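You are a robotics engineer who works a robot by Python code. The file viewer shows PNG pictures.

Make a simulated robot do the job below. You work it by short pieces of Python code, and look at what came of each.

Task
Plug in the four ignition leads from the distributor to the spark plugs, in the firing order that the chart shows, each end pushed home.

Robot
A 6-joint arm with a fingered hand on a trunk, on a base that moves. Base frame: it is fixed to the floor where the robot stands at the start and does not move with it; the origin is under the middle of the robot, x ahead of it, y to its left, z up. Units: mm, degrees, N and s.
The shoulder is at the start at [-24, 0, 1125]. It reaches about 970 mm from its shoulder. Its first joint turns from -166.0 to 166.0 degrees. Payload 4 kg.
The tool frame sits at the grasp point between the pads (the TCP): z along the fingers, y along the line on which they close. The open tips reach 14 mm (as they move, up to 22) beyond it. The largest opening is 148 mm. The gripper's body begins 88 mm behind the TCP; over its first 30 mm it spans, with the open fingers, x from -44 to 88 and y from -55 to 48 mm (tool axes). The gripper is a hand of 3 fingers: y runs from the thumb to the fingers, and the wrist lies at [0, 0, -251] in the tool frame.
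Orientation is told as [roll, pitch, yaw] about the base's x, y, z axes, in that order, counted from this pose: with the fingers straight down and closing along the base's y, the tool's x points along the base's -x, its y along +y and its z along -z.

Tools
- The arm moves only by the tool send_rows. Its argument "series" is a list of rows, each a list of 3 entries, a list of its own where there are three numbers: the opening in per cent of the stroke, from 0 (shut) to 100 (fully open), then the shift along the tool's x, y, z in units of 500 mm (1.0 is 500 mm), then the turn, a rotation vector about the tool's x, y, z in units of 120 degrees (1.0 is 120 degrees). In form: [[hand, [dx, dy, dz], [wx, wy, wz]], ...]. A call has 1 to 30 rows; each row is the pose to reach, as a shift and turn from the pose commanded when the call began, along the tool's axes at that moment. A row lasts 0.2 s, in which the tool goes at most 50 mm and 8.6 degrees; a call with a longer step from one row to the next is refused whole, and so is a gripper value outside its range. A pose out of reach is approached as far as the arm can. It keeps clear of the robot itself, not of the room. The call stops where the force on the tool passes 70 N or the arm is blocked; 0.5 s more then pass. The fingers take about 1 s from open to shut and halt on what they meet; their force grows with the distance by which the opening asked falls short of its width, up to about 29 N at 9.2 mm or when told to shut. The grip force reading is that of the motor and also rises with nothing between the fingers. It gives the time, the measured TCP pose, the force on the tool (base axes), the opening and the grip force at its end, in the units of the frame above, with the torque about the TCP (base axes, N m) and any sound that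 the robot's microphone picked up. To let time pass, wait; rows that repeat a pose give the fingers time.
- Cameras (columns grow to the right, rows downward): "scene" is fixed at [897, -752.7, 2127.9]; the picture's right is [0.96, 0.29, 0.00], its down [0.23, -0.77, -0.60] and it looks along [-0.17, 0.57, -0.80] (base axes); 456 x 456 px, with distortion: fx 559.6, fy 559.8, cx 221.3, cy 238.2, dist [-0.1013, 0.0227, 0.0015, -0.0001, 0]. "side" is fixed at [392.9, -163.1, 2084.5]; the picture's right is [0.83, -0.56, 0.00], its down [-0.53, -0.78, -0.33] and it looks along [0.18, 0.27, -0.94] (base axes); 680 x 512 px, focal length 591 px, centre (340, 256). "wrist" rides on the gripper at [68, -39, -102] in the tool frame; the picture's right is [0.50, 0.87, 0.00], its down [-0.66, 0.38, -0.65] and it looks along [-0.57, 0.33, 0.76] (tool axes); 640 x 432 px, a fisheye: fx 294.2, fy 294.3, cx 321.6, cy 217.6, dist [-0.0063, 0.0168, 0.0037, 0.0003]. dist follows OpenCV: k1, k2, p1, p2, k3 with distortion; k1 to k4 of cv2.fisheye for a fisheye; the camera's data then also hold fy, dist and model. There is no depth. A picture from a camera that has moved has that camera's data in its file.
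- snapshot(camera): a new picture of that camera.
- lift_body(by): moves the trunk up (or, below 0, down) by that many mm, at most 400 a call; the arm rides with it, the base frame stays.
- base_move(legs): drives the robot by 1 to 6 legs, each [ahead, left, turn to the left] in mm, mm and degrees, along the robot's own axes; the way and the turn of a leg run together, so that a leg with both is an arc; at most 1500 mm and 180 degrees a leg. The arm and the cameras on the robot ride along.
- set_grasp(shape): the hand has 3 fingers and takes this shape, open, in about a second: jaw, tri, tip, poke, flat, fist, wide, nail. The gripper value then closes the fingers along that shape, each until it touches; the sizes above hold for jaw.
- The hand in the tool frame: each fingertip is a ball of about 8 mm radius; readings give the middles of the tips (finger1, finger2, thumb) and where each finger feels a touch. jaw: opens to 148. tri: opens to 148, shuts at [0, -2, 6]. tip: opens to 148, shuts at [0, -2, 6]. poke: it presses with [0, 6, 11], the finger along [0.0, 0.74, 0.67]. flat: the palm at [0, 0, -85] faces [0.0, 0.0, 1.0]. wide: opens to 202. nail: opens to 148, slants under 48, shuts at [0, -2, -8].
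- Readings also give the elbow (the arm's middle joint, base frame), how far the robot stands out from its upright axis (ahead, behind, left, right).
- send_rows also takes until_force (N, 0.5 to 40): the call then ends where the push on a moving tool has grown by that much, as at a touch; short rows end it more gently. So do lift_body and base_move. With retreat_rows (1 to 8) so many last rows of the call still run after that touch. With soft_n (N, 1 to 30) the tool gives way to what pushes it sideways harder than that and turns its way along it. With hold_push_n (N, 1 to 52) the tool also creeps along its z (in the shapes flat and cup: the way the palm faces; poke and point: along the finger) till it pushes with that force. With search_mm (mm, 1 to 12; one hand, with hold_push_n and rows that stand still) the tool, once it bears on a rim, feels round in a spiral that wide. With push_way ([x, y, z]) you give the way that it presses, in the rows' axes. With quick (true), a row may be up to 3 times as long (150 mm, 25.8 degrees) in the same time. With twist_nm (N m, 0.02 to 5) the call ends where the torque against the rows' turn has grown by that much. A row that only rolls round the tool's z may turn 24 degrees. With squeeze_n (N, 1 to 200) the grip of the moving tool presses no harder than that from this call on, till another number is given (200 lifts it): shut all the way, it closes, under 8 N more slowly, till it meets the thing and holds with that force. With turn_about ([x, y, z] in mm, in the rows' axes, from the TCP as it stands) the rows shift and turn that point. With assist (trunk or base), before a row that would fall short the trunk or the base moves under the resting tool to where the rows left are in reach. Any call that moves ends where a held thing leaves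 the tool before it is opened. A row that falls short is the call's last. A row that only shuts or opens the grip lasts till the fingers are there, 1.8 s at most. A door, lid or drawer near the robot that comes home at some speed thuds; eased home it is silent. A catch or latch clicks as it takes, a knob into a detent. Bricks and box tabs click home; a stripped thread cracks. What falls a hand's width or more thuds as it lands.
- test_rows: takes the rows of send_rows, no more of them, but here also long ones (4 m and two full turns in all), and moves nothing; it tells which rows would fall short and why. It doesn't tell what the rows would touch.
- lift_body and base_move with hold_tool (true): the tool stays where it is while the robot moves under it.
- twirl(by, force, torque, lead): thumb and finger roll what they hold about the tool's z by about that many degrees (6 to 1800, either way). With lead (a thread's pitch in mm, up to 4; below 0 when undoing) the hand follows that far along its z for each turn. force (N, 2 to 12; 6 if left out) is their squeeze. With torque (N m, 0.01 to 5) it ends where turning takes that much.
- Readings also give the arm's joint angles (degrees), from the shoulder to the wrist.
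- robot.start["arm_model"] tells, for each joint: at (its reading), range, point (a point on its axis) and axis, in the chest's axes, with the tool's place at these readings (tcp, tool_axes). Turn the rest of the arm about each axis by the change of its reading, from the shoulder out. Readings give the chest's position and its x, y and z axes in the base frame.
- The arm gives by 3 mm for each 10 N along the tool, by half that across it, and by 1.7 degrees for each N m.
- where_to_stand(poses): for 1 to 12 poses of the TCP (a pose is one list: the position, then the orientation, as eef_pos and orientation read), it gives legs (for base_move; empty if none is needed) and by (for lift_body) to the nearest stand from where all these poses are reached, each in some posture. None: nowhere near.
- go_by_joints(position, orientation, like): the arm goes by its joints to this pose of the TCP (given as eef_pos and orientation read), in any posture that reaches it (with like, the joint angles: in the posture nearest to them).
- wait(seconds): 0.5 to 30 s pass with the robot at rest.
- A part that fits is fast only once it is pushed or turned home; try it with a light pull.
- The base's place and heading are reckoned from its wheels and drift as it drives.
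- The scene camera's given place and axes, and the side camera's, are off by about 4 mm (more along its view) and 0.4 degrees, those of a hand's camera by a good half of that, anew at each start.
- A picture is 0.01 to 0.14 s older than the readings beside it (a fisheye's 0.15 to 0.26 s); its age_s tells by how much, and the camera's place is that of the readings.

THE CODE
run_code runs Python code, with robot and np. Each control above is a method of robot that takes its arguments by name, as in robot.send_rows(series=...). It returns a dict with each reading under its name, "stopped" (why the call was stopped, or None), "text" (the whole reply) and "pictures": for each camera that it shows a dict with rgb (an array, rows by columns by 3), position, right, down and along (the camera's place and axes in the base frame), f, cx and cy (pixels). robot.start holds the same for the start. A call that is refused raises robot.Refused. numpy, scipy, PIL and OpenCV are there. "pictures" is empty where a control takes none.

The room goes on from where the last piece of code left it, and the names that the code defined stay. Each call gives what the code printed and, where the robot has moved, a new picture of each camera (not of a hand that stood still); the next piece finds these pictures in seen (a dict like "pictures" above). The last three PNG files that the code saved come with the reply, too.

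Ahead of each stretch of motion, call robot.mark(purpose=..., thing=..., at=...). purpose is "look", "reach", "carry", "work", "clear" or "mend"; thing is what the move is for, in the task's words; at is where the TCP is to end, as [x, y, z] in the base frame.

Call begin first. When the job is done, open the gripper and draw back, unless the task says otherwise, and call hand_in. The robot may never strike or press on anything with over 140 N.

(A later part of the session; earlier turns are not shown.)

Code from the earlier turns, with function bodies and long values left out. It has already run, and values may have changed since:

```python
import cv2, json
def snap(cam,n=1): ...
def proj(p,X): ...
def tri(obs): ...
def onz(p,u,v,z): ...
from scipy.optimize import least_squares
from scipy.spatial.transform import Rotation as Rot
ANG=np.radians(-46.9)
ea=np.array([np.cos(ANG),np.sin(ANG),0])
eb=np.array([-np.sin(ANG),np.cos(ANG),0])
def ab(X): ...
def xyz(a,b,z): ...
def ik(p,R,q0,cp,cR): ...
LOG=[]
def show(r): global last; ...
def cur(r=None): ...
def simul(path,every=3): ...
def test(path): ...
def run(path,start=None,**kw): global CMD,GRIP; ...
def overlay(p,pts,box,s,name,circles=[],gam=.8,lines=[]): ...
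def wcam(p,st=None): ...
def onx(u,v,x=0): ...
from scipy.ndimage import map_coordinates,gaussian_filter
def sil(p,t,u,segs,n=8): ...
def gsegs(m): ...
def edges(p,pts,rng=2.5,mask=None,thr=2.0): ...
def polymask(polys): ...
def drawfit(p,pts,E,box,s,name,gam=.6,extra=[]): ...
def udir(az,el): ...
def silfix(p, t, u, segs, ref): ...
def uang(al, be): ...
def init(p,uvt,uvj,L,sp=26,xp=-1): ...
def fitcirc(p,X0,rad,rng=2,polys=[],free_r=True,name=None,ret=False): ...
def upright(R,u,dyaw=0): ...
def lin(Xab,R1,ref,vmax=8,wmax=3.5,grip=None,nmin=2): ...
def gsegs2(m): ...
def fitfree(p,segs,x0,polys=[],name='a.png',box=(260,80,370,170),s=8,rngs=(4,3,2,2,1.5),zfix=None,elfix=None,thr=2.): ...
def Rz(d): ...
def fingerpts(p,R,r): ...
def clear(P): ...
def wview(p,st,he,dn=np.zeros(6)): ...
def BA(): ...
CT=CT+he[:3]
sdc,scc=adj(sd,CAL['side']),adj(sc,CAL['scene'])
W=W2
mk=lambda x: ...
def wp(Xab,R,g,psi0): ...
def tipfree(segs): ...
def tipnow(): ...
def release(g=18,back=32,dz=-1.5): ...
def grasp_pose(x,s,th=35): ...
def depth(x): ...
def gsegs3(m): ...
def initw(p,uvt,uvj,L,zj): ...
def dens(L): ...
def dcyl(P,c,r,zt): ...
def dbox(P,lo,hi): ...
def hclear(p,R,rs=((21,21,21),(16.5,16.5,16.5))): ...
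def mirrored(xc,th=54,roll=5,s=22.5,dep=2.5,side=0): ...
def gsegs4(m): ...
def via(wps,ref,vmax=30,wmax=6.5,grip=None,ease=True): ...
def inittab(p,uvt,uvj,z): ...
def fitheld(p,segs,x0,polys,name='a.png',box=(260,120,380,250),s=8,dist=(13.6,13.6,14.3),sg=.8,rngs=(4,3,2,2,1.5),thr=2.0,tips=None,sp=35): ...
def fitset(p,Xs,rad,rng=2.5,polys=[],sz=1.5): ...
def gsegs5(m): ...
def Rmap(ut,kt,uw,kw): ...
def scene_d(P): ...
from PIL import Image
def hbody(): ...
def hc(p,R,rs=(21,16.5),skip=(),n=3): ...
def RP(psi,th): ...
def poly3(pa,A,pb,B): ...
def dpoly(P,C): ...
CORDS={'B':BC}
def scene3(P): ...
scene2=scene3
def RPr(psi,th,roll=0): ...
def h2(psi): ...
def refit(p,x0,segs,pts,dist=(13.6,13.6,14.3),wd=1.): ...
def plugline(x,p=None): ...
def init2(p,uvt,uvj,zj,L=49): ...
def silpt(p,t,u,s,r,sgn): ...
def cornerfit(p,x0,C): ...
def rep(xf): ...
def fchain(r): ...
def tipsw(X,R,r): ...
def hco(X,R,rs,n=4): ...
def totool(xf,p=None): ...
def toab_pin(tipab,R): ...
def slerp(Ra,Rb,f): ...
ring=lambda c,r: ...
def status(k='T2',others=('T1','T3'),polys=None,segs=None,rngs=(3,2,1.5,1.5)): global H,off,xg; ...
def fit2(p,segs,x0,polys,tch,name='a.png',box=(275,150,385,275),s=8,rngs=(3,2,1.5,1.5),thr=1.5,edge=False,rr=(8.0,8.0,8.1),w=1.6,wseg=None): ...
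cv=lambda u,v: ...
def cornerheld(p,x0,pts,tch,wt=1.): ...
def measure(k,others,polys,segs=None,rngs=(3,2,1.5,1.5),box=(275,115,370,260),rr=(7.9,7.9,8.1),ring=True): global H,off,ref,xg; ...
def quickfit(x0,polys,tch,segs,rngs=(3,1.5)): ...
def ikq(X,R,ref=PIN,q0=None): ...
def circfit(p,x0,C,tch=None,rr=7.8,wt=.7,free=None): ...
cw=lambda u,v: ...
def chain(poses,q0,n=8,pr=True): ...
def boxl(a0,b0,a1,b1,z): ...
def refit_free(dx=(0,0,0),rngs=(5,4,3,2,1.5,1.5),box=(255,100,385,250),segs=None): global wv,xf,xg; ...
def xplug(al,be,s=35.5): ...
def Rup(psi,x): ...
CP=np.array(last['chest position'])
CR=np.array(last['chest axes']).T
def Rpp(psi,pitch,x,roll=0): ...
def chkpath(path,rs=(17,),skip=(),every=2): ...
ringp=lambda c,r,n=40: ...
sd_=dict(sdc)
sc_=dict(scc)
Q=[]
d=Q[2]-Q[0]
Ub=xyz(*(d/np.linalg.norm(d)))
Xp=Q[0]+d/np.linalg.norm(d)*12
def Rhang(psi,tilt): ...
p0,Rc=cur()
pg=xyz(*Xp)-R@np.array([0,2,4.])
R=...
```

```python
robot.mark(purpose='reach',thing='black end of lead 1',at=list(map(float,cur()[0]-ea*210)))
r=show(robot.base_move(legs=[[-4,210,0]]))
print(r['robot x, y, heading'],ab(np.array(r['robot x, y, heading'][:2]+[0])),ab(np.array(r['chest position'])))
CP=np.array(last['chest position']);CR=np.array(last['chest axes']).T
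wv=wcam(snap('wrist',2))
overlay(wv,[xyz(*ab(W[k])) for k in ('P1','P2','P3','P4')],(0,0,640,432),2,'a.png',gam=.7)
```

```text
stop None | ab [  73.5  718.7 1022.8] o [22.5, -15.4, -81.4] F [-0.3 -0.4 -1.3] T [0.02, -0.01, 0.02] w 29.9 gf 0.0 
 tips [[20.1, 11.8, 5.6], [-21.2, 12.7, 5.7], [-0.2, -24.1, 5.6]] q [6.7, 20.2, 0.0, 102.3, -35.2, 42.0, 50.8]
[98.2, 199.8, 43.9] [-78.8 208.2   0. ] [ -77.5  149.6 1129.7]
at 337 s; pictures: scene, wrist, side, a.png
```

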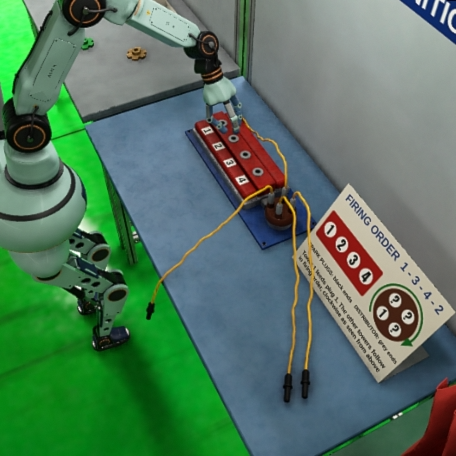

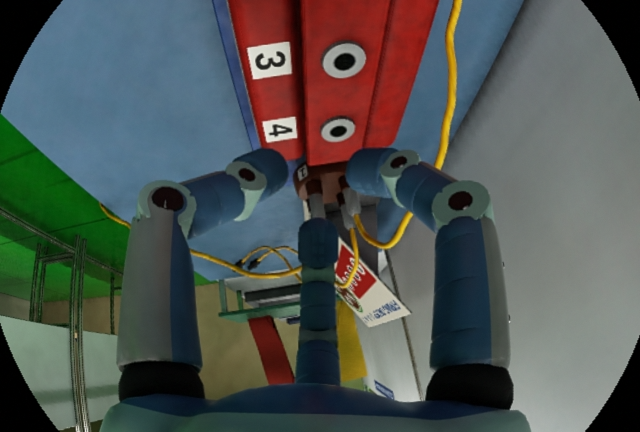

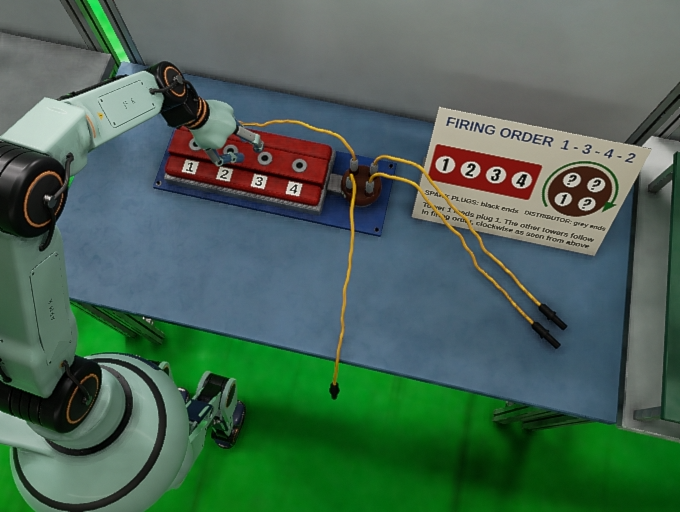

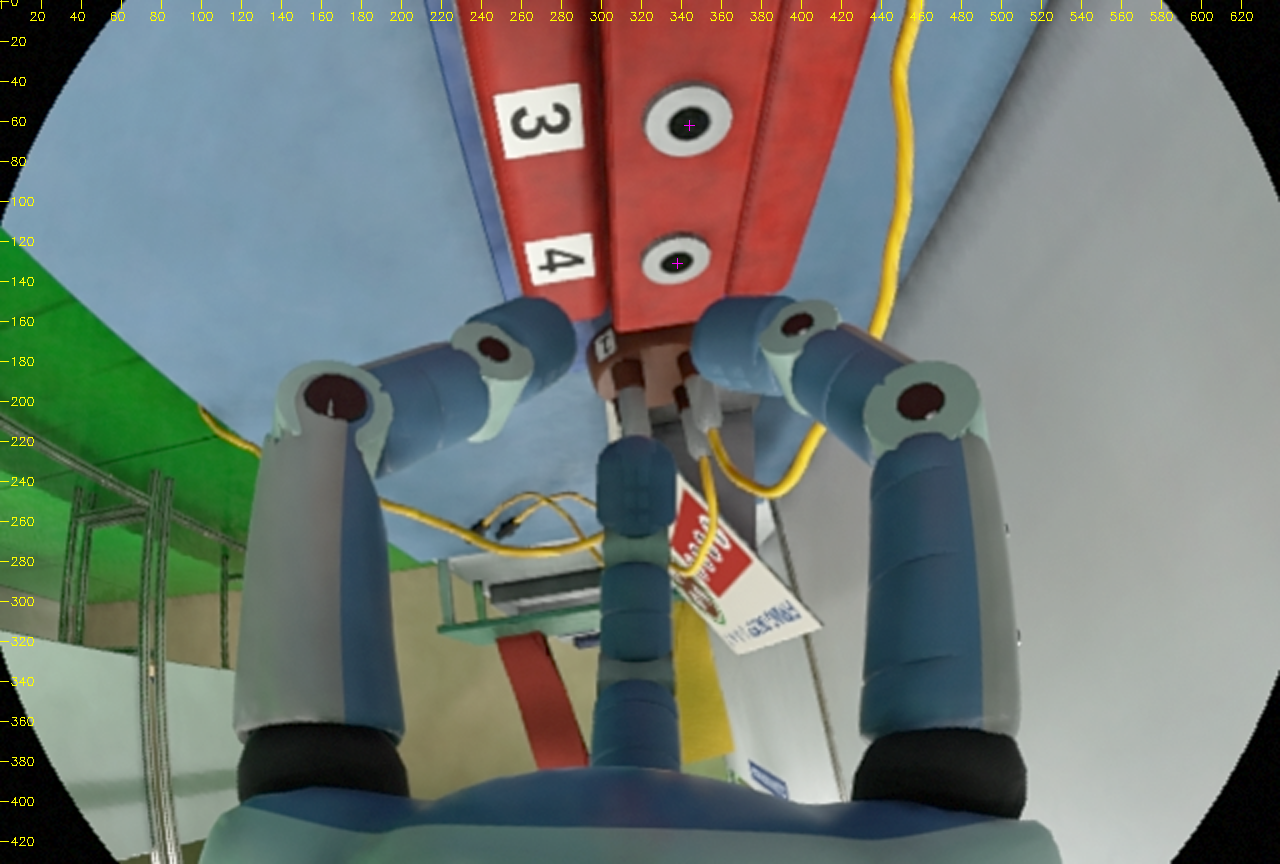

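```python
for k in ('P3','P4'):
    c,r_=fitcirc(wv,ab(W[k]),16,3);c2,r2_=fitcirc(wv,ab(W[k]),7.6,3);print(k,ab(W[k]).round(1),(c-ab(W[k])).round(1),round(r_,1),(c2-ab(W[k])).round(1),round(r2_,1))
_s3=scene2
def scene2(P):
    D=_s3(P);D['table']=dbox(P,(-355,371,770),(940,1000,819));return D
CORDS['A']=np.array([[290,740,938],[291,725,985],[297,690,998],[305,640,965],[320,560,900],[335,470,850],[348,371,821],[350,348,780],[351,331,722]],float)
R=Rhang(276,12);REFb=np.array([0,2,4.]);pre=Xp-ab(R[:,2])*50
p0,Rc=cur()
path=via([((205,530,965),slerp(Rc,R,.45),24),((322,328,872),R,28),((348,304,812),R,30),(pre,R,30)],REFb,vmax=42,wmax=7)
chkpath(path,rs=(30,));test(path)
```

```text
P3 [ 88.9 761.7 902.5] [-0.6  0.   0. ] 16.3 [-0.2  0.1  0. ] 7.8
P4 [169.2 762.1 902.5] [-0.4 -0.2  0. ] 16.3 [ 0.2 -0.1  0. ] 7.5
0 [  83.  706. 1020.] [  8.  19.   0. 105. -35.  40.  49.] 0.0 [('ridge', 104.4), ('cordD', 110.5)]
2 [ 128.  642. 1004.] [ 18.  13.   0. 117. -30.  28.  33.] 0.0 [('ridge', 107.5), ('cover', 107.8)]
4 [171. 577. 985.] [ 29.  11.   0. 126. -16.  18.   6.] 0.0 [('cordA', 105.5), ('cover', 124.6)]
6 [213. 512. 963.] [ 43.  11.   0. 131.  17.  14. -44.] 0.0 [('cordA', 94.4), ('table', 122.4)]
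8 [250. 445. 941.] [ 57.  15.   0. 132.  42.  18. -87.] 0.0 [('cordA', 89.0), ('table', 101.1)]
10 [286. 379. 915.] [  69.   21.    0.  130.   48.   24. -110.] 0.0 [('cordA', 76.6), ('table', 78.2)]
12 [324. 323. 873.] [  78.   32.    0.  123.   44.   28. -123.] 0.0 [('cordA', 47.1), ('table', 51.6)]
14 [350. 302. 802.] [  80.   44.    0.  117.   53.   25. -135.] 0.0 [('cordA', 30.4), ('table', 35.9)]
16 [352. 314. 762.] [  78.   49.    0.  115.   60.   22. -140.] 0.0 [('cordA', 16.5), ('table', 21.6)]
rows 17 max joint step 27.0
every row is in reach
fingertips at the last pose, as now bent (base frame): [[463.0, -20.0, 758.0], [494.0, -46.0, 759.0], [455.0, -59.0, 751.0]]
at 337 s; pictures: scene, wrist, side
```

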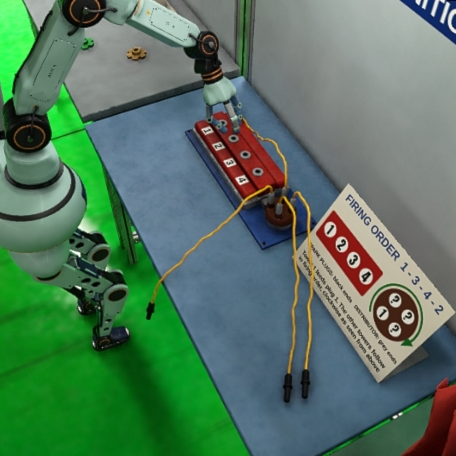

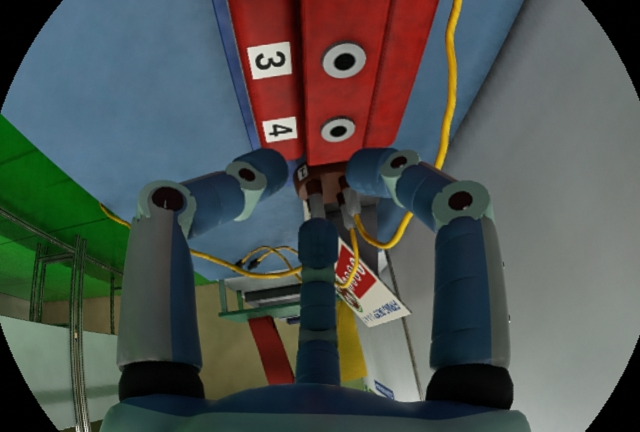

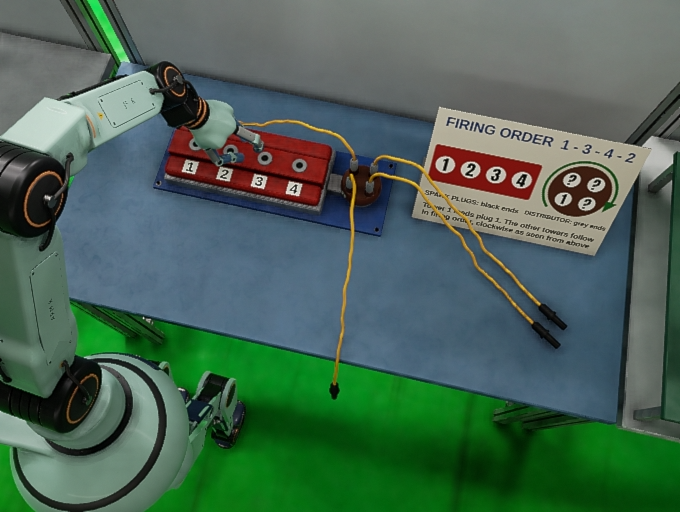

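```python
path=via([((205,530,960),RP(255,88),24),((322,328,868),Rhang(274,10),28),((348,304,812),R,30),(pre,R,30)],REFb,vmax=42,wmax=7)
chkpath(path,rs=(30,),every=3)
robot.mark(purpose='reach',thing='black end of lead 1',at=list(map(float,path[-1][1])))
r=run(path)
wv=wcam(snap('wrist',3))
overlay(wv,[xyz(*q) for q in Q[:3]],(240,50,380,220),6,'a.png',gam=.5)
```

```text
0 [  83.  706. 1020.] [  9.  19.   0. 104. -32.  41.  46.] 0.0 [('ridge', 103.8), ('cordD', 110.3)]
3 [150. 611. 993.] [ 26.  16.   0. 112.  -7.  37.   2.] 0.0 [('cover', 108.7), ('cordA', 109.8)]
6 [213. 515. 959.] [ 43.  20.   0. 114.   7.  42. -33.] 0.0 [('cordA', 82.5), ('table', 126.6)]
9 [267. 414. 925.] [ 60.  21.   0. 123.  20.  31. -70.] 0.0 [('cordA', 78.0), ('table', 90.3)]
12 [323. 325. 871.] [  77.   32.    0.  123.   40.   27. -116.] 0.0 [('cordA', 44.4), ('table', 48.8)]
15 [352. 308. 775.] [  79.   48.    0.  116.   57.   23. -139.] 0.0 [('cordA', 20.4), ('table', 27.1)]
16 [352. 314. 762.] [  78.   49.    0.  115.   60.   22. -140.] 0.0 [('cordA', 16.5), ('table', 21.6)]
rows 17 max joint step 15.7
stop None | ab [351.  314.8 762.3] o [11.9, -1.2, -40.9] F [-0.9 -0.5 -0.3] T [0.02, 0.03, -0.03] w 42.6 gf 0.1 
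 tips [[25.8, 15.3, 5.7], [-26.2, 15.0, 5.8], [0.5, -29.3, 5.8]] q [78.3, 49.4, 0.0, 114.6, 59.5, 22.4, -140.2]
  ["joints allow a turn about the tool's z of: [310.0, -30.0]"]
at 341 s; pictures: scene, wrist, side, a.png
```

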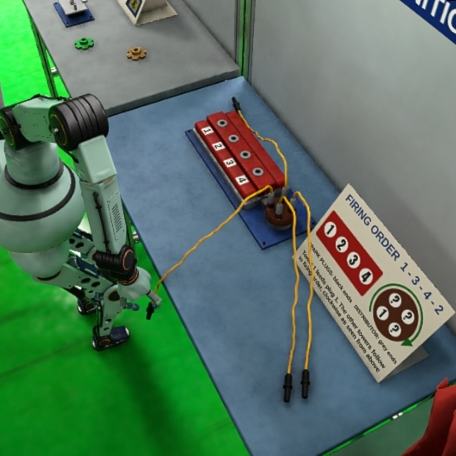

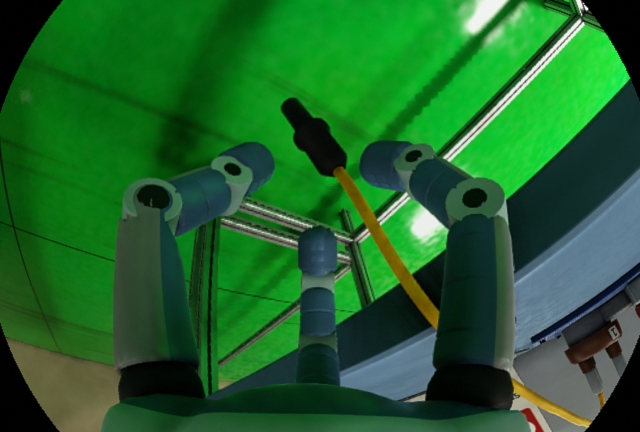

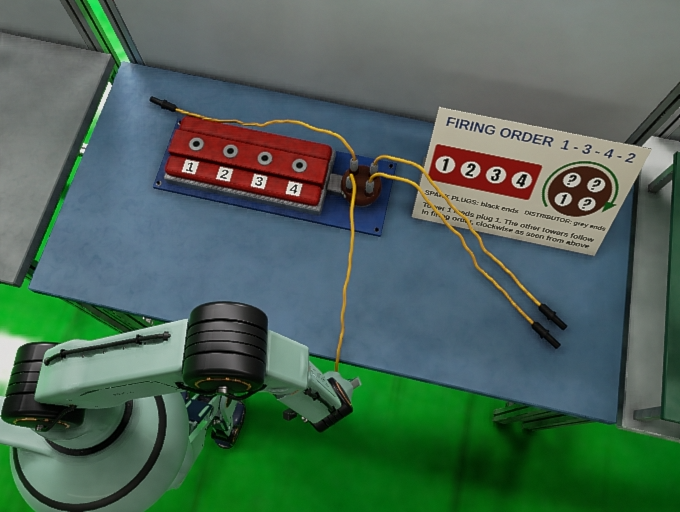

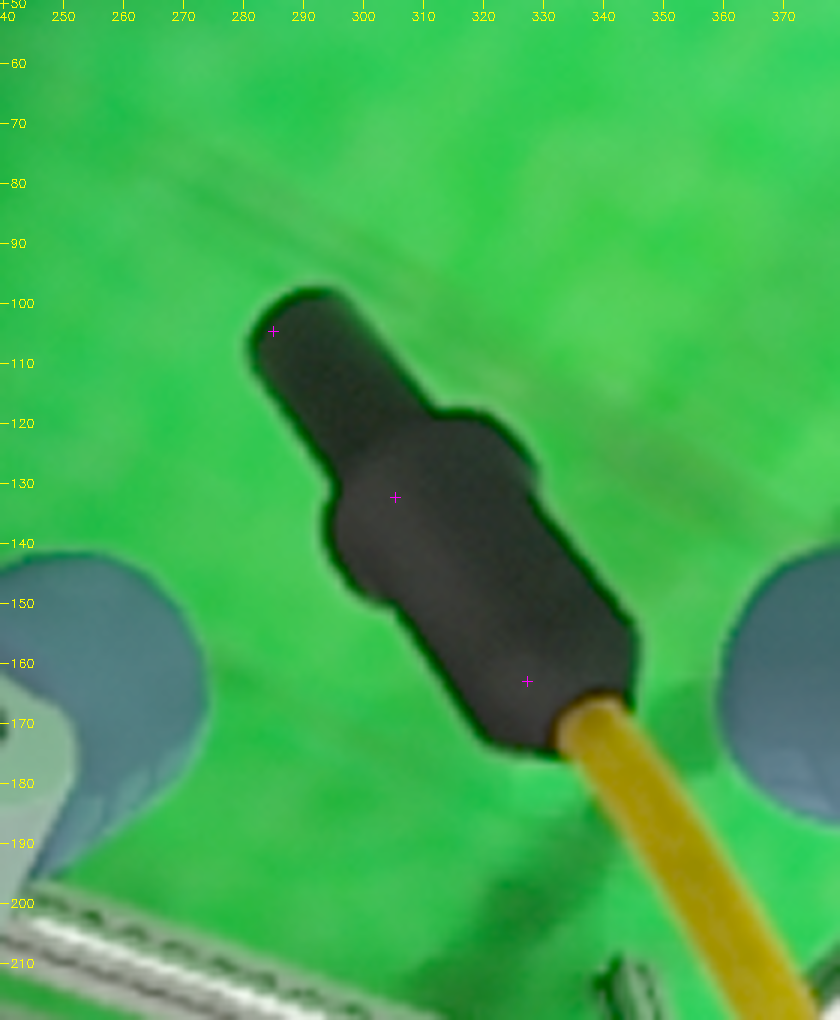

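```python
from scipy.spatial import ConvexHull
def bparts(D):
    rs,L1,rc,L2,rr,L3,L4,r4=D
    return [(0,rs,L1,rs),(L1,rc,L2,rc),(L2,rr,L3,rr),(L3,rr,L4,r4)]
TT=np.linspace(0,2*np.pi,48,endpoint=False)
def hulls(p,t,u,parts):
    e1=np.cross(u,[.3,.5,.81]);e1/=np.linalg.norm(e1);e2=np.cross(u,e1);c=np.outer(np.cos(TT),e1)+np.outer(np.sin(TT),e2)
    return [ConvexHull(proj(p,np.vstack([t-s0*u+r0*c,t-s1*u+r1*c]))) for s0,r0,s1,r1 in parts]
def sdist(H,pts):
    return np.min([(pts@h.equations[:,:2].T+h.equations[:,2]).max(1) for h in H],0)
def outline(H,step=1.5):
    out=[];N=[]
    for i,h in enumerate(H):
        V=h.points[h.vertices];V=np.vstack([V,V[:1]]);L=np.r_[0,np.cumsum(np.linalg.norm(np.diff(V,axis=0),axis=1))]
        s=np.arange(0,L[-1],step);Pn=np.c_[np.interp(s,L,V[:,0]),np.interp(s,L,V[:,1])]
        nn=h.equations[(Pn@h.equations[:,:2].T+h.equations[:,2]).argmax(1),:2]
        ok=sdist(H[:i]+H[i+1:],Pn)>.6 if len(H)>1 else np.ones(len(Pn),bool)
        out.append(Pn[ok]);N.append(nn[ok])
    return np.vstack(out),np.vstack(N)
def dedges(p,H,rng,polys=(),thr=2.,step=1.5,ch=None):
    im=p['rgb'].astype(float);g=gaussian_filter(im.max(2) if ch is None else im[...,ch],.5)
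    Pn,N=outline(H,step);o=np.arange(-rng-.5,rng+.51,.125);E=[]
    for a,n in zip(Pn,N):
        if any(cv2.pointPolygonTest(np.array(pl,np.float32),(float(a[0]),float(a[1])),False)>=0 for pl in polys):continue
        q=a+np.outer(o,n);v=map_coordinates(g,[q[:,1],q[:,0]],order=3,prefilter=False) if False else map_coordinates(g,[q[:,1],q[:,0]],order=1)
        d=v[8:]-v[:-8];i=d.argmax()
        if d[i]>thr and 0<i<len(d)-1:
            lo,hi=max(i-8,0),min(i+9,len(d));w=np.clip(d[lo:hi]-.6*d[i],0,None);E.append(a+n*(o[4:-4][lo:hi]@w/w.sum()))
    return np.array(E).reshape(-1,2)
def bdraw(p,H,E,box,s,name,gam=.55):
    overlay(p,[],box,s,name,gam=gam);im=np.array(Image.open(name));tr=lambda uv:(int(round((uv[0]-box[0]+.5)*s)),int(round((uv[1]-box[1]+.5)*s)))
    for a in outline(H,1.2)[0]:cv2.circle(im,tr(a),1,(255,255,0),-1)
    for a in E:cv2.circle(im,tr(a),1,(255,0,0),-1)
    Image.fromarray(im).save(name)
rob=lambda r,c=.5:np.sign(r)*np.sqrt(np.log1p((r/c)**2))*c
BD=np.array([7,35,12,39,9.3,64,70,5.])
# lying plugs in the side picture give the lengths
S=snap('side',8);sd2=dict(sdc);sd2['rgb']=S['rgb']
XB={}
for k,(n_,r_) in {'B':((564,327.5),(540,305.5)),'C':((557.5,346),(533,323))}.items():
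    x=np.r_[inittab(sd2,n_,r_,829)];x[4]=-5;D=BD.copy()
    cord=[np.array(r_)+[(-6,-2),(-2,-6),(2.5,-1),(-1,2.5)]]
    for rg in (2,1.5,1.5):
        E=dedges(sd2,hulls(sd2,xyz(*x[:3]),udir(*x[3:5]),bparts(D)),rg,cord,thr=6,step=.7)
        def f(y):
            return np.r_[rob(sdist(hulls(sd2,xyz(*y[:3]),udir(*y[3:5]),bparts(y[5:])),E),.3),(y[2]-37*np.sin(np.radians(y[4]))-831)*2,(y[4]+2)*.1,(y[5:]-BD)*.05]
        y=least_squares(f,np.r_[x,D]).x;x,D=y[:5],y[5:]
    print(k,x.round(1),D.round(1));XB[k]=x
bdraw(sd2,hulls(sd2,xyz(*x[:3]),udir(*x[3:5]),bparts(D)),E,(520,295,580,355),14,'b.png')
C=[(0,7,1,(297,99)),(0,7,-1,(281,110)),(37,12,1,(328,126)),(37,12,-1,(296,146)),(64,9.3,1,(345,154)),(64,9.3,-1,(319,172))]
x=cornerfit(wv,np.r_[Q[2],282,-71],C);D=BD.copy();cordA=[[(328,172),(340,162),(355,175),(340,187)]]
for rg in (3,2,1.5):
    E=dedges(wv,hulls(wv,xyz(*x[:3]),udir(*x[3:5]),bparts(D)),rg,cordA,thr=6,step=1)
    def f(y):return np.r_[rob(sdist(hulls(wv,xyz(*y[:3]),udir(*y[3:5]),bparts(y[5:])),E)),(y[5]-7)*20,(y[5:]-BD)*.05]
    y=least_squares(f,np.r_[x,D]).x;x,D=y[:5],y[5:]
print('A',x.round(1),D.round(1),np.abs(f(y)).mean(),'rear',(x[:3]-D[6]*ab(udir(*x[3:5]))).round(1))
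bdraw(wv,hulls(wv,xyz(*x[:3]),udir(*x[3:5]),bparts(D)),E,(260,80,370,200),8,'a.png');wA0=wv;EA0=E;xA=x;DA=D
```

```text
len 67.6
B [812.4 549.1 829.  -31.7  -3.1] [ 7.3 35.7 11.4 40.5  9.2 64.1 69.6  6.4]
len 68.8
C [802.6 505.5 829.2 -31.8  -2.8] [ 7.3 36.1 11.6 38.7  9.2 64.6 70.5  6. ]
corner [355.  314.8 655.7 274.7 -69. ] 1.5
A [351.3 311.8 667.3 282.2 -71.8] [ 7.  32.9 11.5 36.4  9.1 61.6 69.1  3.5] 0.07748922489969692 rear [346.8 332.9 733. ]
at 341 s; pictures: b.png, a.png
```

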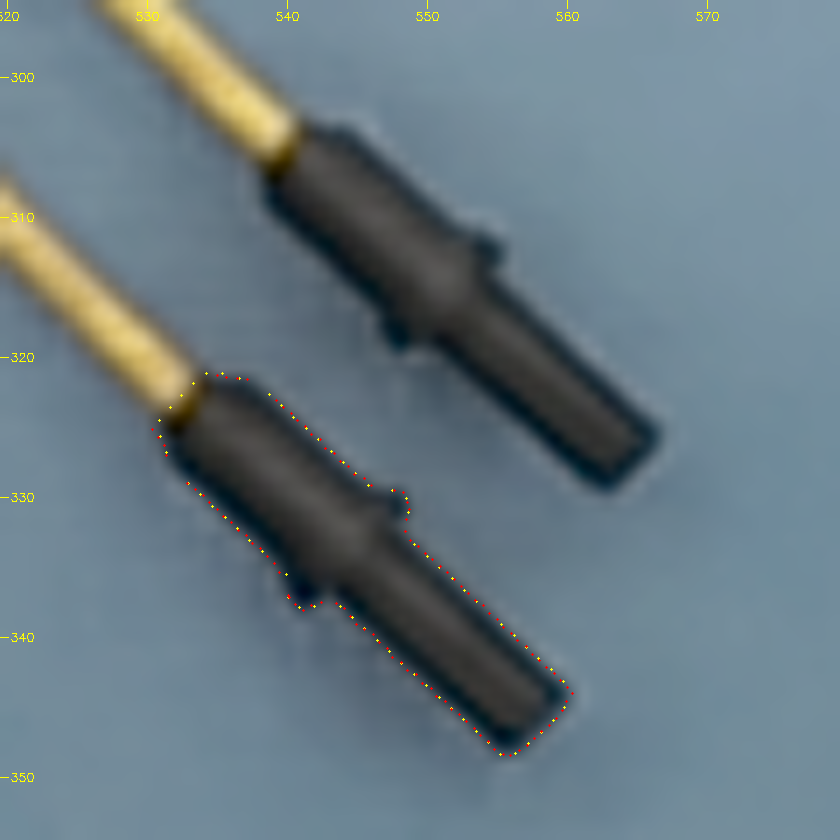

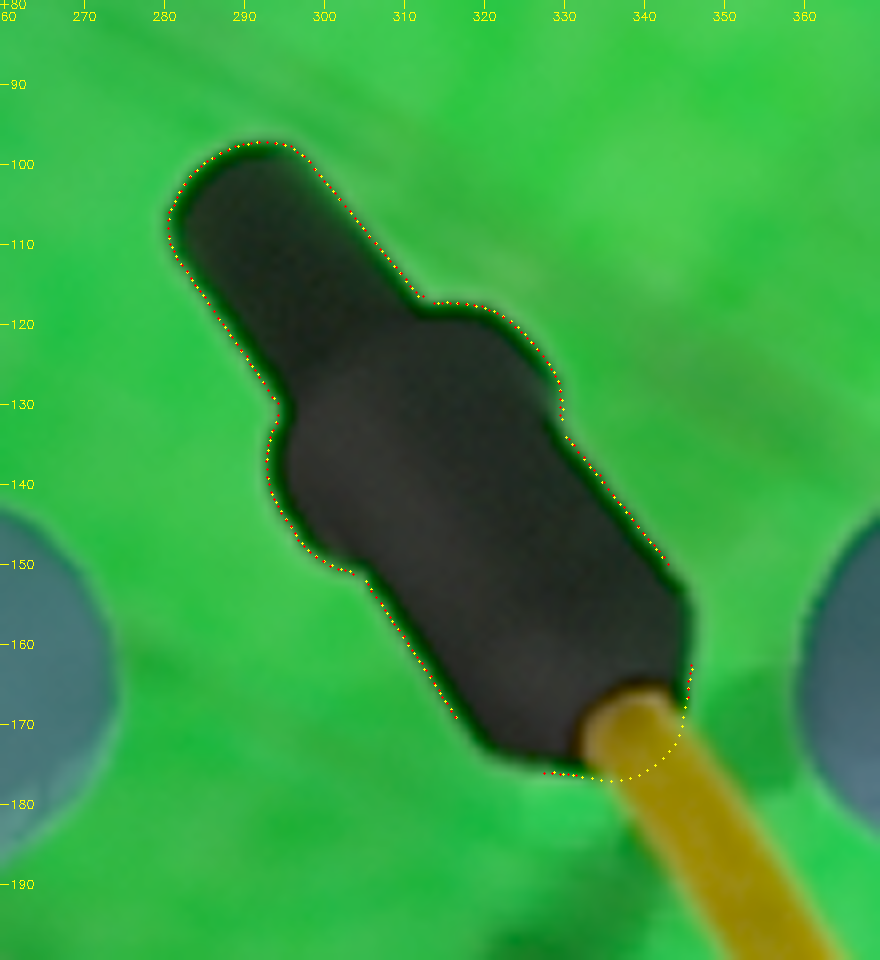

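```python
sc_k=1.035;Cw=ab(np.array(wv['position']));xA2=np.r_[Cw+(xA[:3]-Cw)*sc_k,xA[3:]];uA=ab(udir(*xA2[3:]));print(xA2.round(1))
REFb=np.array([0,3.3,1.85]);Xg=xA2[:3]-58*uA;print(Xg)
p0,Rc=cur();Rg=Rc
path=via([(Xg-ab(Rc[:,2])*24+[0,-1,0],Rg,30),(Xg-ab(Rc[:,2])*7,Rg,27)],REFb,vmax=16,wmax=7)
chkpath(path,rs=(28,),every=1)
robot.mark(purpose='reach',thing='black end of lead 1',at=list(map(float,xyz(*Xg)-Rg@REFb)))
r=run(path)
wv=wcam(snap('wrist',3))
bdraw(wv,hulls(wv,xyz(*xA2[:3]),udir(*xA2[3:5]),bparts(DA*sc_k)),[],(250,90,400,260),6,'a.png')
```

```text
[353.7 314.  660.9 282.2 -71.8]
[349.8 331.7 716. ]
0 [351. 316. 758.] [  78.   50.    0.  114.   61.   22. -141.] 0.0 [('cordA', 13.1), ('table', 19.7)]
1 [350. 320. 747.] [  77.   52.    0.  114.   63.   21. -143.] 0.0 [('cordA', 11.8), ('table', 15.9)]
2 [350. 323. 736.] [  76.   53.    0.  113.   66.   21. -145.] 0.0 [('cordA', 12.3), ('table', 12.6)]
3 [350. 326. 728.] [  76.   54.    0.  112.   67.   21. -146.] 0.0 [('table', 10.4), ('cordA', 13.7)]
4 [350. 327. 724.] [  76.   55.    0.  112.   68.   20. -147.] 0.0 [('table', 9.6), ('cordA', 14.1)]
rows 5 max joint step 2.4
stop None | ab [351.6 326.1 723.3] o [11.9, -1.3, -40.9] F [-0.1 -0.1 -0.1] T [0.02, -0.03, -0.01] w 40.1 gf 0.1 
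 tips [[23.8, 13.3, 5.5], [-24.3, 14.2, 6.5], [1.0, -27.7, 6.2]] q [76.2, 55.0, 0.0, 111.8, 67.4, 20.6, -146.4]
  ["joints allow a turn about the tool's z of: [320.0, -20.0]"]
at 343 s; pictures: scene, wrist, side, a.png
```

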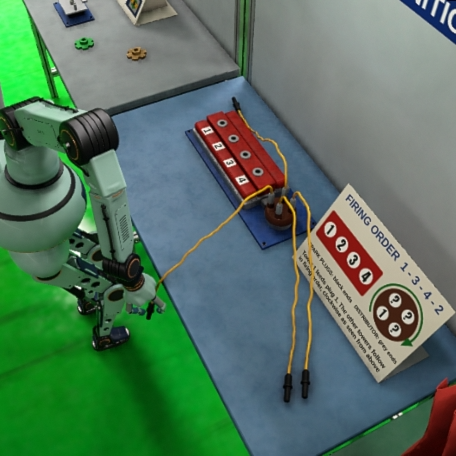

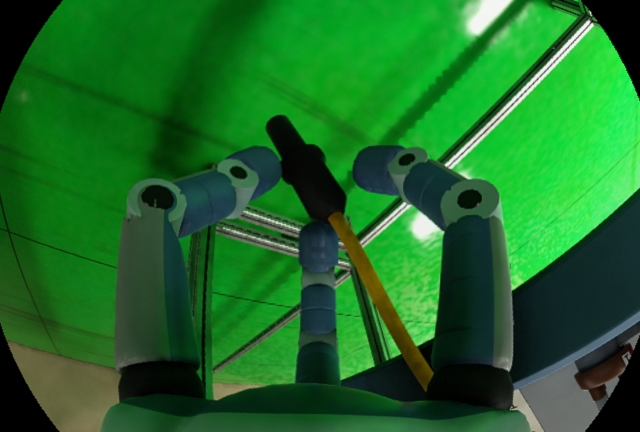

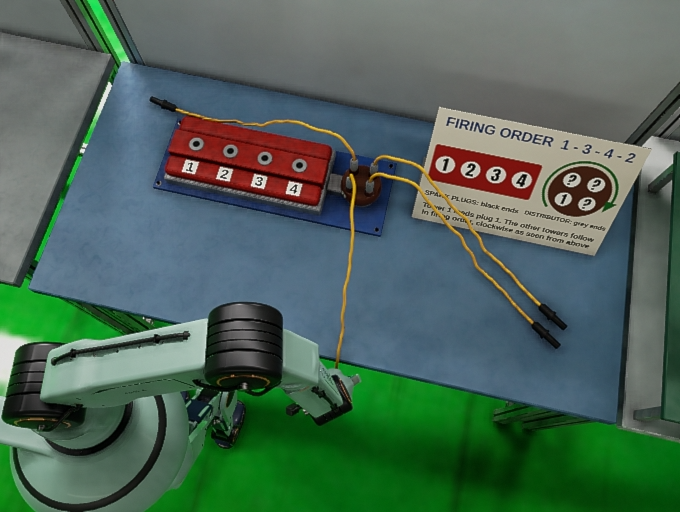

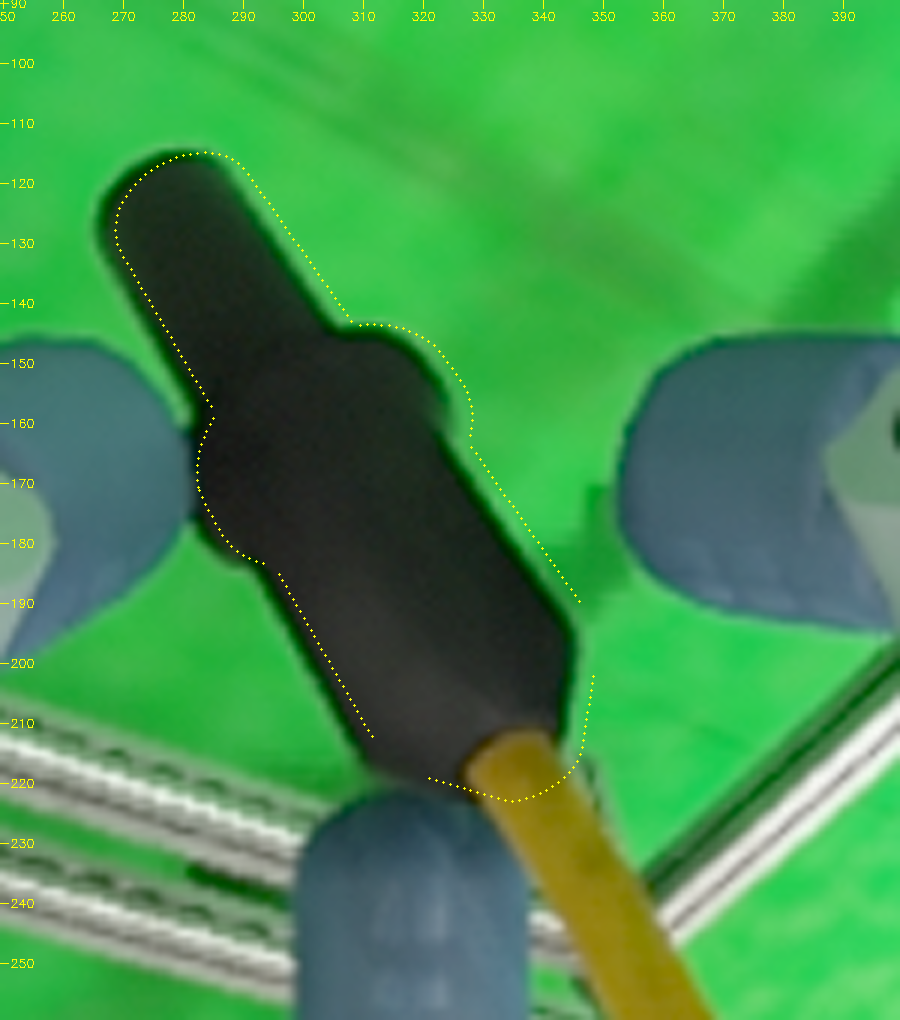

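```python
def bparts(D):
    rs,L1,rc,L2,rr,L3,L4,r4=D
    return [[(0,rs),(L1,rs)],[(L1,rc),(L2,rc)],[(L2,rr),(L3,rr),(L4,r4)]]
def hulls(p,t,u,parts):
    e1=np.cross(u,[.3,.5,.81]);e1/=np.linalg.norm(e1);e2=np.cross(u,e1);c=np.outer(np.cos(TT),e1)+np.outer(np.sin(TT),e2)
    return [ConvexHull(proj(p,np.vstack([t-s*u+r*c for s,r in pt]))) for pt in parts]
wA1=wv;mA1=[[(305,216),(324,214),(338,207),(346,216),(350,235),(305,235)],[(270,158),(284,158),(284,178),(270,178)]]
D=DA*sc_k;D[6:]=69.5,5;xs=[xA2.copy(),xA2+[-.5,-1.3,0,0,0]];bias=.2
for rg in (3,2,1.5):
    Es=[dedges(p,hulls(p,xyz(*x[:3]),udir(*x[3:5]),bparts(D)),rg,m,thr=6,step=1) for p,x,m in zip((wA0,wA1),xs,(cordA,mA1))]
    def f(y):
        D=y[8:16];r=[rob(sdist(hulls(p,xyz(*t),udir(*y[6:8]),bparts(D)),E)-y[16]) for p,t,E in zip((wA0,wA1),(y[:3],y[3:6]),Es)]
        return np.r_[r[0],r[1],(y[:3]-y[3:6])*.4,(D[5]-63.9)*.5,(D[7]-5)*.5,(y[16]-.2)*.5]
    y=least_squares(f,np.r_[xs[0][:3],xs[1][:3],xs[0][3:],D,bias]).x;xs=[np.r_[y[:3],y[6:8]],np.r_[y[3:6],y[6:8]]];D=y[8:16];bias=y[16]
print(xs[0].round(1),xs[1].round(1),D.round(2),round(bias,2));BD=D.copy()
bdraw(wv,hulls(wv,xyz(*xs[1][:3]),udir(*xs[1][3:5]),bparts(D)),Es[1],(250,90,400,260),6,'a.png')
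xg=totool(xs[1]);print(xg);depth(xg)
```

```text
[352.5 312.9 663.9 283.7 -72.4] [352.7 311.  664.5 283.7 -72.4] [ 7.4 34.  11.9 37.6  9.4 63.4 69.4  5.2] -0.44
[  1.7 -26.9  54.4  29.3  -1.1]
f1 s 62.7 above axis -11.1 side 20.9
f2 s 61.3 above axis -12.4 side -27.2
th s 41.6 above axis 24.3 side -1.5
at 343 s; pictures: a.png
```

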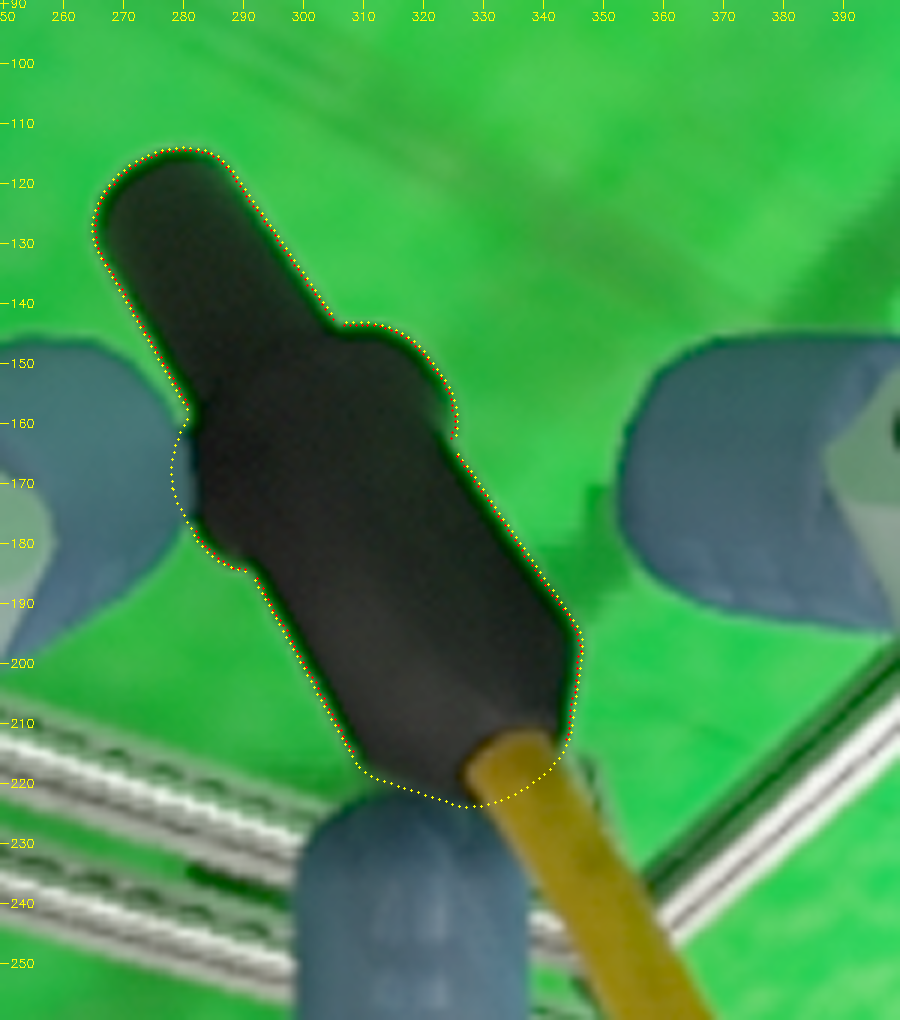

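```python
D=BD.copy()
def f(y):
    D=y[8:16];r=[rob(sdist(hulls(p,xyz(*t),udir(*y[6:8]),bparts(D)),E)) for p,t,E in zip((wA0,wA1),(y[:3],y[3:6]),Es)]
    return np.r_[r[0],r[1],(y[:3]-y[3:6])*.4,(D[5]-63.5)*.5,(D[7]-5)*.5]
y=least_squares(f,y[:16]).x;BD=y[8:16].copy();print(BD.round(2));xf=np.r_[y[3:8]];xg=totool(xf)
Xg=xf[:3]-57.8*ab(udir(*xf[3:]));p0,Rc=cur();X0=ab(p0+Rc@REFb);print(Xg-X0)
path=[(g,xyz(*(X0+(Xg-X0)*f_))-Rc@REFb,Rc) for g,f_ in ((23,.5),(19,.9),(16,1),(12,1),(5,1),(5,1))]
r=run(path,squeeze_n=9)
wv=wcam(snap('wrist',2))
bdraw(wv,hulls(wv,xyz(*xf[:3]),udir(*xf[3:5]),bparts(BD)),[],(250,100,400,270),6,'a.png')
```

```text
[ 7.1 33.8 11.6 37.2  9.2 62.9 68.6  5.1]
[-3.1 -2.  -1.4]
stop None | ab [348.6 323.8 722.4] o [11.9, -1.3, -40.9] F [-0.3 -0.6 -0.7] T [-0.01, 0.05, 0.01] w 24.0 gf 8.2 
 tips [[14.9, 8.2, 3.3], [-13.3, 8.0, 4.6], [-0.2, -17.7, 4.3]] q [76.3, 55.0, 0.0, 112.5, 69.0, 20.4, -148.3]
  ['mean force: [0.0, 0.09, -0.19]', 'touch: [[8.3, 5.7, 4.1], [-8.7, 5.2, 4.3], [-0.9, -13.3, 8.6]]', "joints allow a turn about the tool's z of: [320.0, -20.0]"]
at 345 s; pictures: scene, wrist, side, a.png
```

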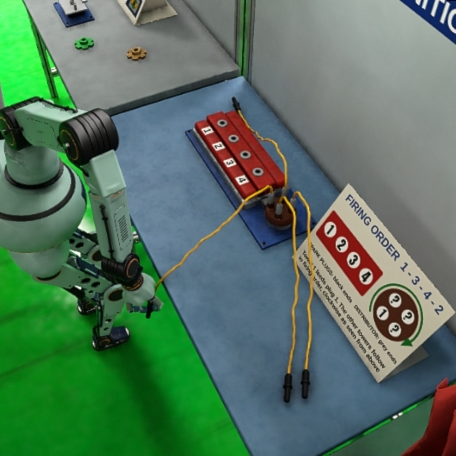

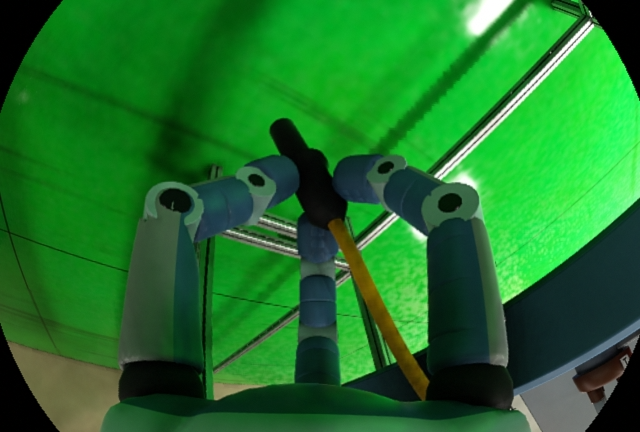

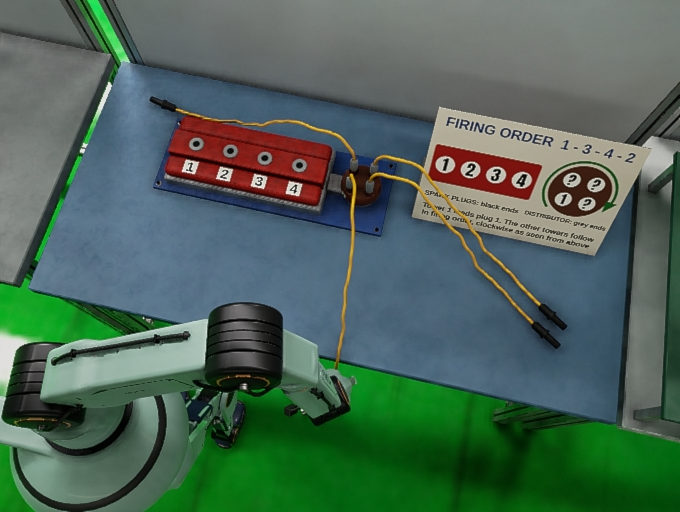

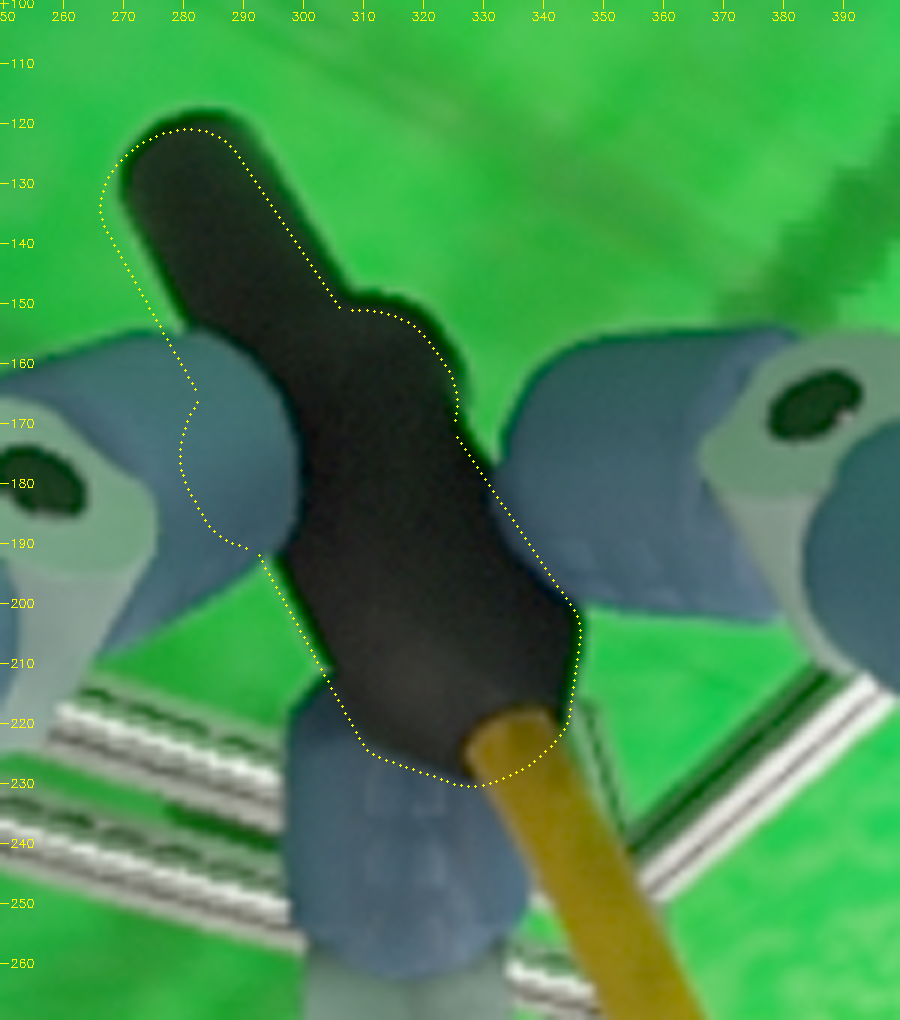

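```python
MTH=[(250,152),(285,152),(297,161),(302,175),(301,188),(294,196),(262,212),(250,212)]
MF1=[(330,178),(334,163),(345,154),(390,150),(390,205),(346,202),(335,193)]
MC=[(326,224),(334,215),(343,216),(352,232),(334,240)]
def bfit(p,x0,polys,tch=None,rngs=(4,3,2,1.5),thr=4,box=(250,100,400,270),name='a.png',w=.5,rr=8.6,s=6):
    pp,R=p['st'];x=np.array(x0,float);Hh=lambda x:hulls(p,pp+R@x[:3],R@uang(*x[3:5]),bparts(BD))
    def dd(x):
        u=uang(*x[3:5]);d=np.array(tch,float)-x[:3];return np.linalg.norm(d-np.outer(d@u,u),axis=1),-d@u
    for rg in rngs:
        E=dedges(p,Hh(x),rg,polys,thr=thr,step=1.2)
        f=lambda x:np.r_[rob(sdist(Hh(x),E)),(dd(x)[0]-rr)*w if tch is not None else 0]
        x=least_squares(f,x).x
    bdraw(p,Hh(x),E,box,s,name)
    print('tool',x.round(1),'res',np.median(abs(f(x))).round(2),len(E),dd(x) if tch is not None else '')
    print('table tip',ab(pp+R@x[:3]).round(1),'tilt a,b deg',np.degrees(ab(R@uang(*x[3:5]))[:2]).round(1));return x
xg=bfit(wv,totool(xf)+[1,0,0,0,1],[MTH,MF1,MC],last['touch']);depth(xg)
p0,Rc=cur();CORDS.pop('A')
for x in (xg,np.r_[0,-10,60,10,0.]):
    q=np.array([0,30,0,100,-20,50,60.])
    for ps in range(120,300,20):
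        R=Rpp(ps,90,x);pt_=xyz(-71.3,761,868.7)-R@x[:3];q,e=ik(pt_,R,q,CP,CR)
        print(ps,q.round(),round(e,1),hc(pt_,R,rs=(17,),n=2))
```

```text
tool [  2.4 -24.2  51.3  27.2  -0.1] res 0.08 155 (array([ 7.7, 12.2, 10.4]), array([55.7, 55.2, 43. ]))
table tip [348.8 310.6 667.2] tilt a,b deg [  3.  -14.9]
f1 s 57.5 above axis -6.9 side 12.3
f2 s 56.2 above axis -7.3 side -15.9
th s 44.8 above axis 15.7 side -2.7
120 [ -4.  56.   0.  51. -12.  90. 157.] 0.0 [('ridge', 2.4, [0, -19, 4]), ('cover', 17.9, [0, -19, 4])]
140 [ -6.  51.   0.  61. -19.  82. 144.] 0.0 [('ridge', 2.4, [0, -19, 4]), ('cover', 17.9, [0, -19, 4])]
160 [ -9.  46.   0.  72. -26.  71. 132.] 0.0 [('ridge', 2.4, [0, -19, 4]), ('cover', 17.9, [0, -19, 4])]
180 [-10.  41.   0.  83. -33.  59. 121.] 0.0 [('ridge', 2.4, [0, -19, 4]), ('cover', 17.9, [0, -19, 4])]
200 [-10.  36.   0.  94. -41.  46. 110.] 0.0 [('ridge', 2.4, [0, -19, 4]), ('cover', 17.9, [0, -19, 4])]
220 [ -8.  31.   0. 102. -48.  33.  98.] 0.0 [('ridge', 2.4, [0, -19, 4]), ('cover', 17.9, [0, -19, 4])]
240 [ -5.  28.   0. 109. -52.  20.  83.] 0.0 [('ridge', 2.4, [0, -19, 4]), ('cover', 17.9, [0, -19, 4])]
260 [ -0.  27.   0. 112. -35.   9.  45.] 0.0 [('ridge', 2.4, [0, -19, 4]), ('cover', 17.9, [0, -19, 4])]
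280 [   5.   27.    0.  111. -138.  -10.  126.] 0.0 [('ridge', 2.4, [0, -19, 4]), ('cover', 17.9, [0, -19, 4])]
120 [ -0.  42.   0.  74.  -5.  65. 154.] 0.0 [('ridge', 11.5, [0, -19, 4]), ('cover', 27.0, [0, -19, 4])]
140 [ -2.  41.   0.  77.  -9.  62. 137.] 0.0 [('ridge', 11.5, [0, -19, 4]), ('cover', 27.0, [0, -19, 4])]
160 [ -2.  39.   0.  80. -11.  57. 120.] 0.0 [('ridge', 11.5, [0, -19, 4]), ('cover', 27.0, [0, -19, 4])]
180 [ -3.  37.   0.  84. -13.  52. 102.] 0.0 [('ridge', 11.5, [0, -19, 4]), ('cover', 27.0, [0, -19, 4])]
200 [ -3.  35.   0.  88. -14.  47.  83.] 0.0 [('ridge', 11.5, [0, -19, 4]), ('cover', 27.0, [0, -19, 4])]
220 [ -2.  33.   0.  92. -12.  42.  62.] 0.0 [('ridge', 11.5, [0, -19, 4]), ('cover', 27.0, [0, -19, 4])]
240 [-1. 32.  0. 94. -9. 38. 38.] 0.0 [('ridge', 11.5, [0, -19, 4]), ('cover', 27.0, [0, -19, 4])]
260 [ 1. 32.  0. 96. -3. 36. 12.] 0.0 [('ridge', 11.5, [0, -19, 4]), ('cover', 27.0, [0, -19, 4])]
280 [  3.  32.   0.  95.   4.  36. -15.] 0.0 [('ridge', 11.5, [0, -19, 4]), ('cover', 27.0, [0, -19, 4])]
at 345 s; pictures: a.png
```

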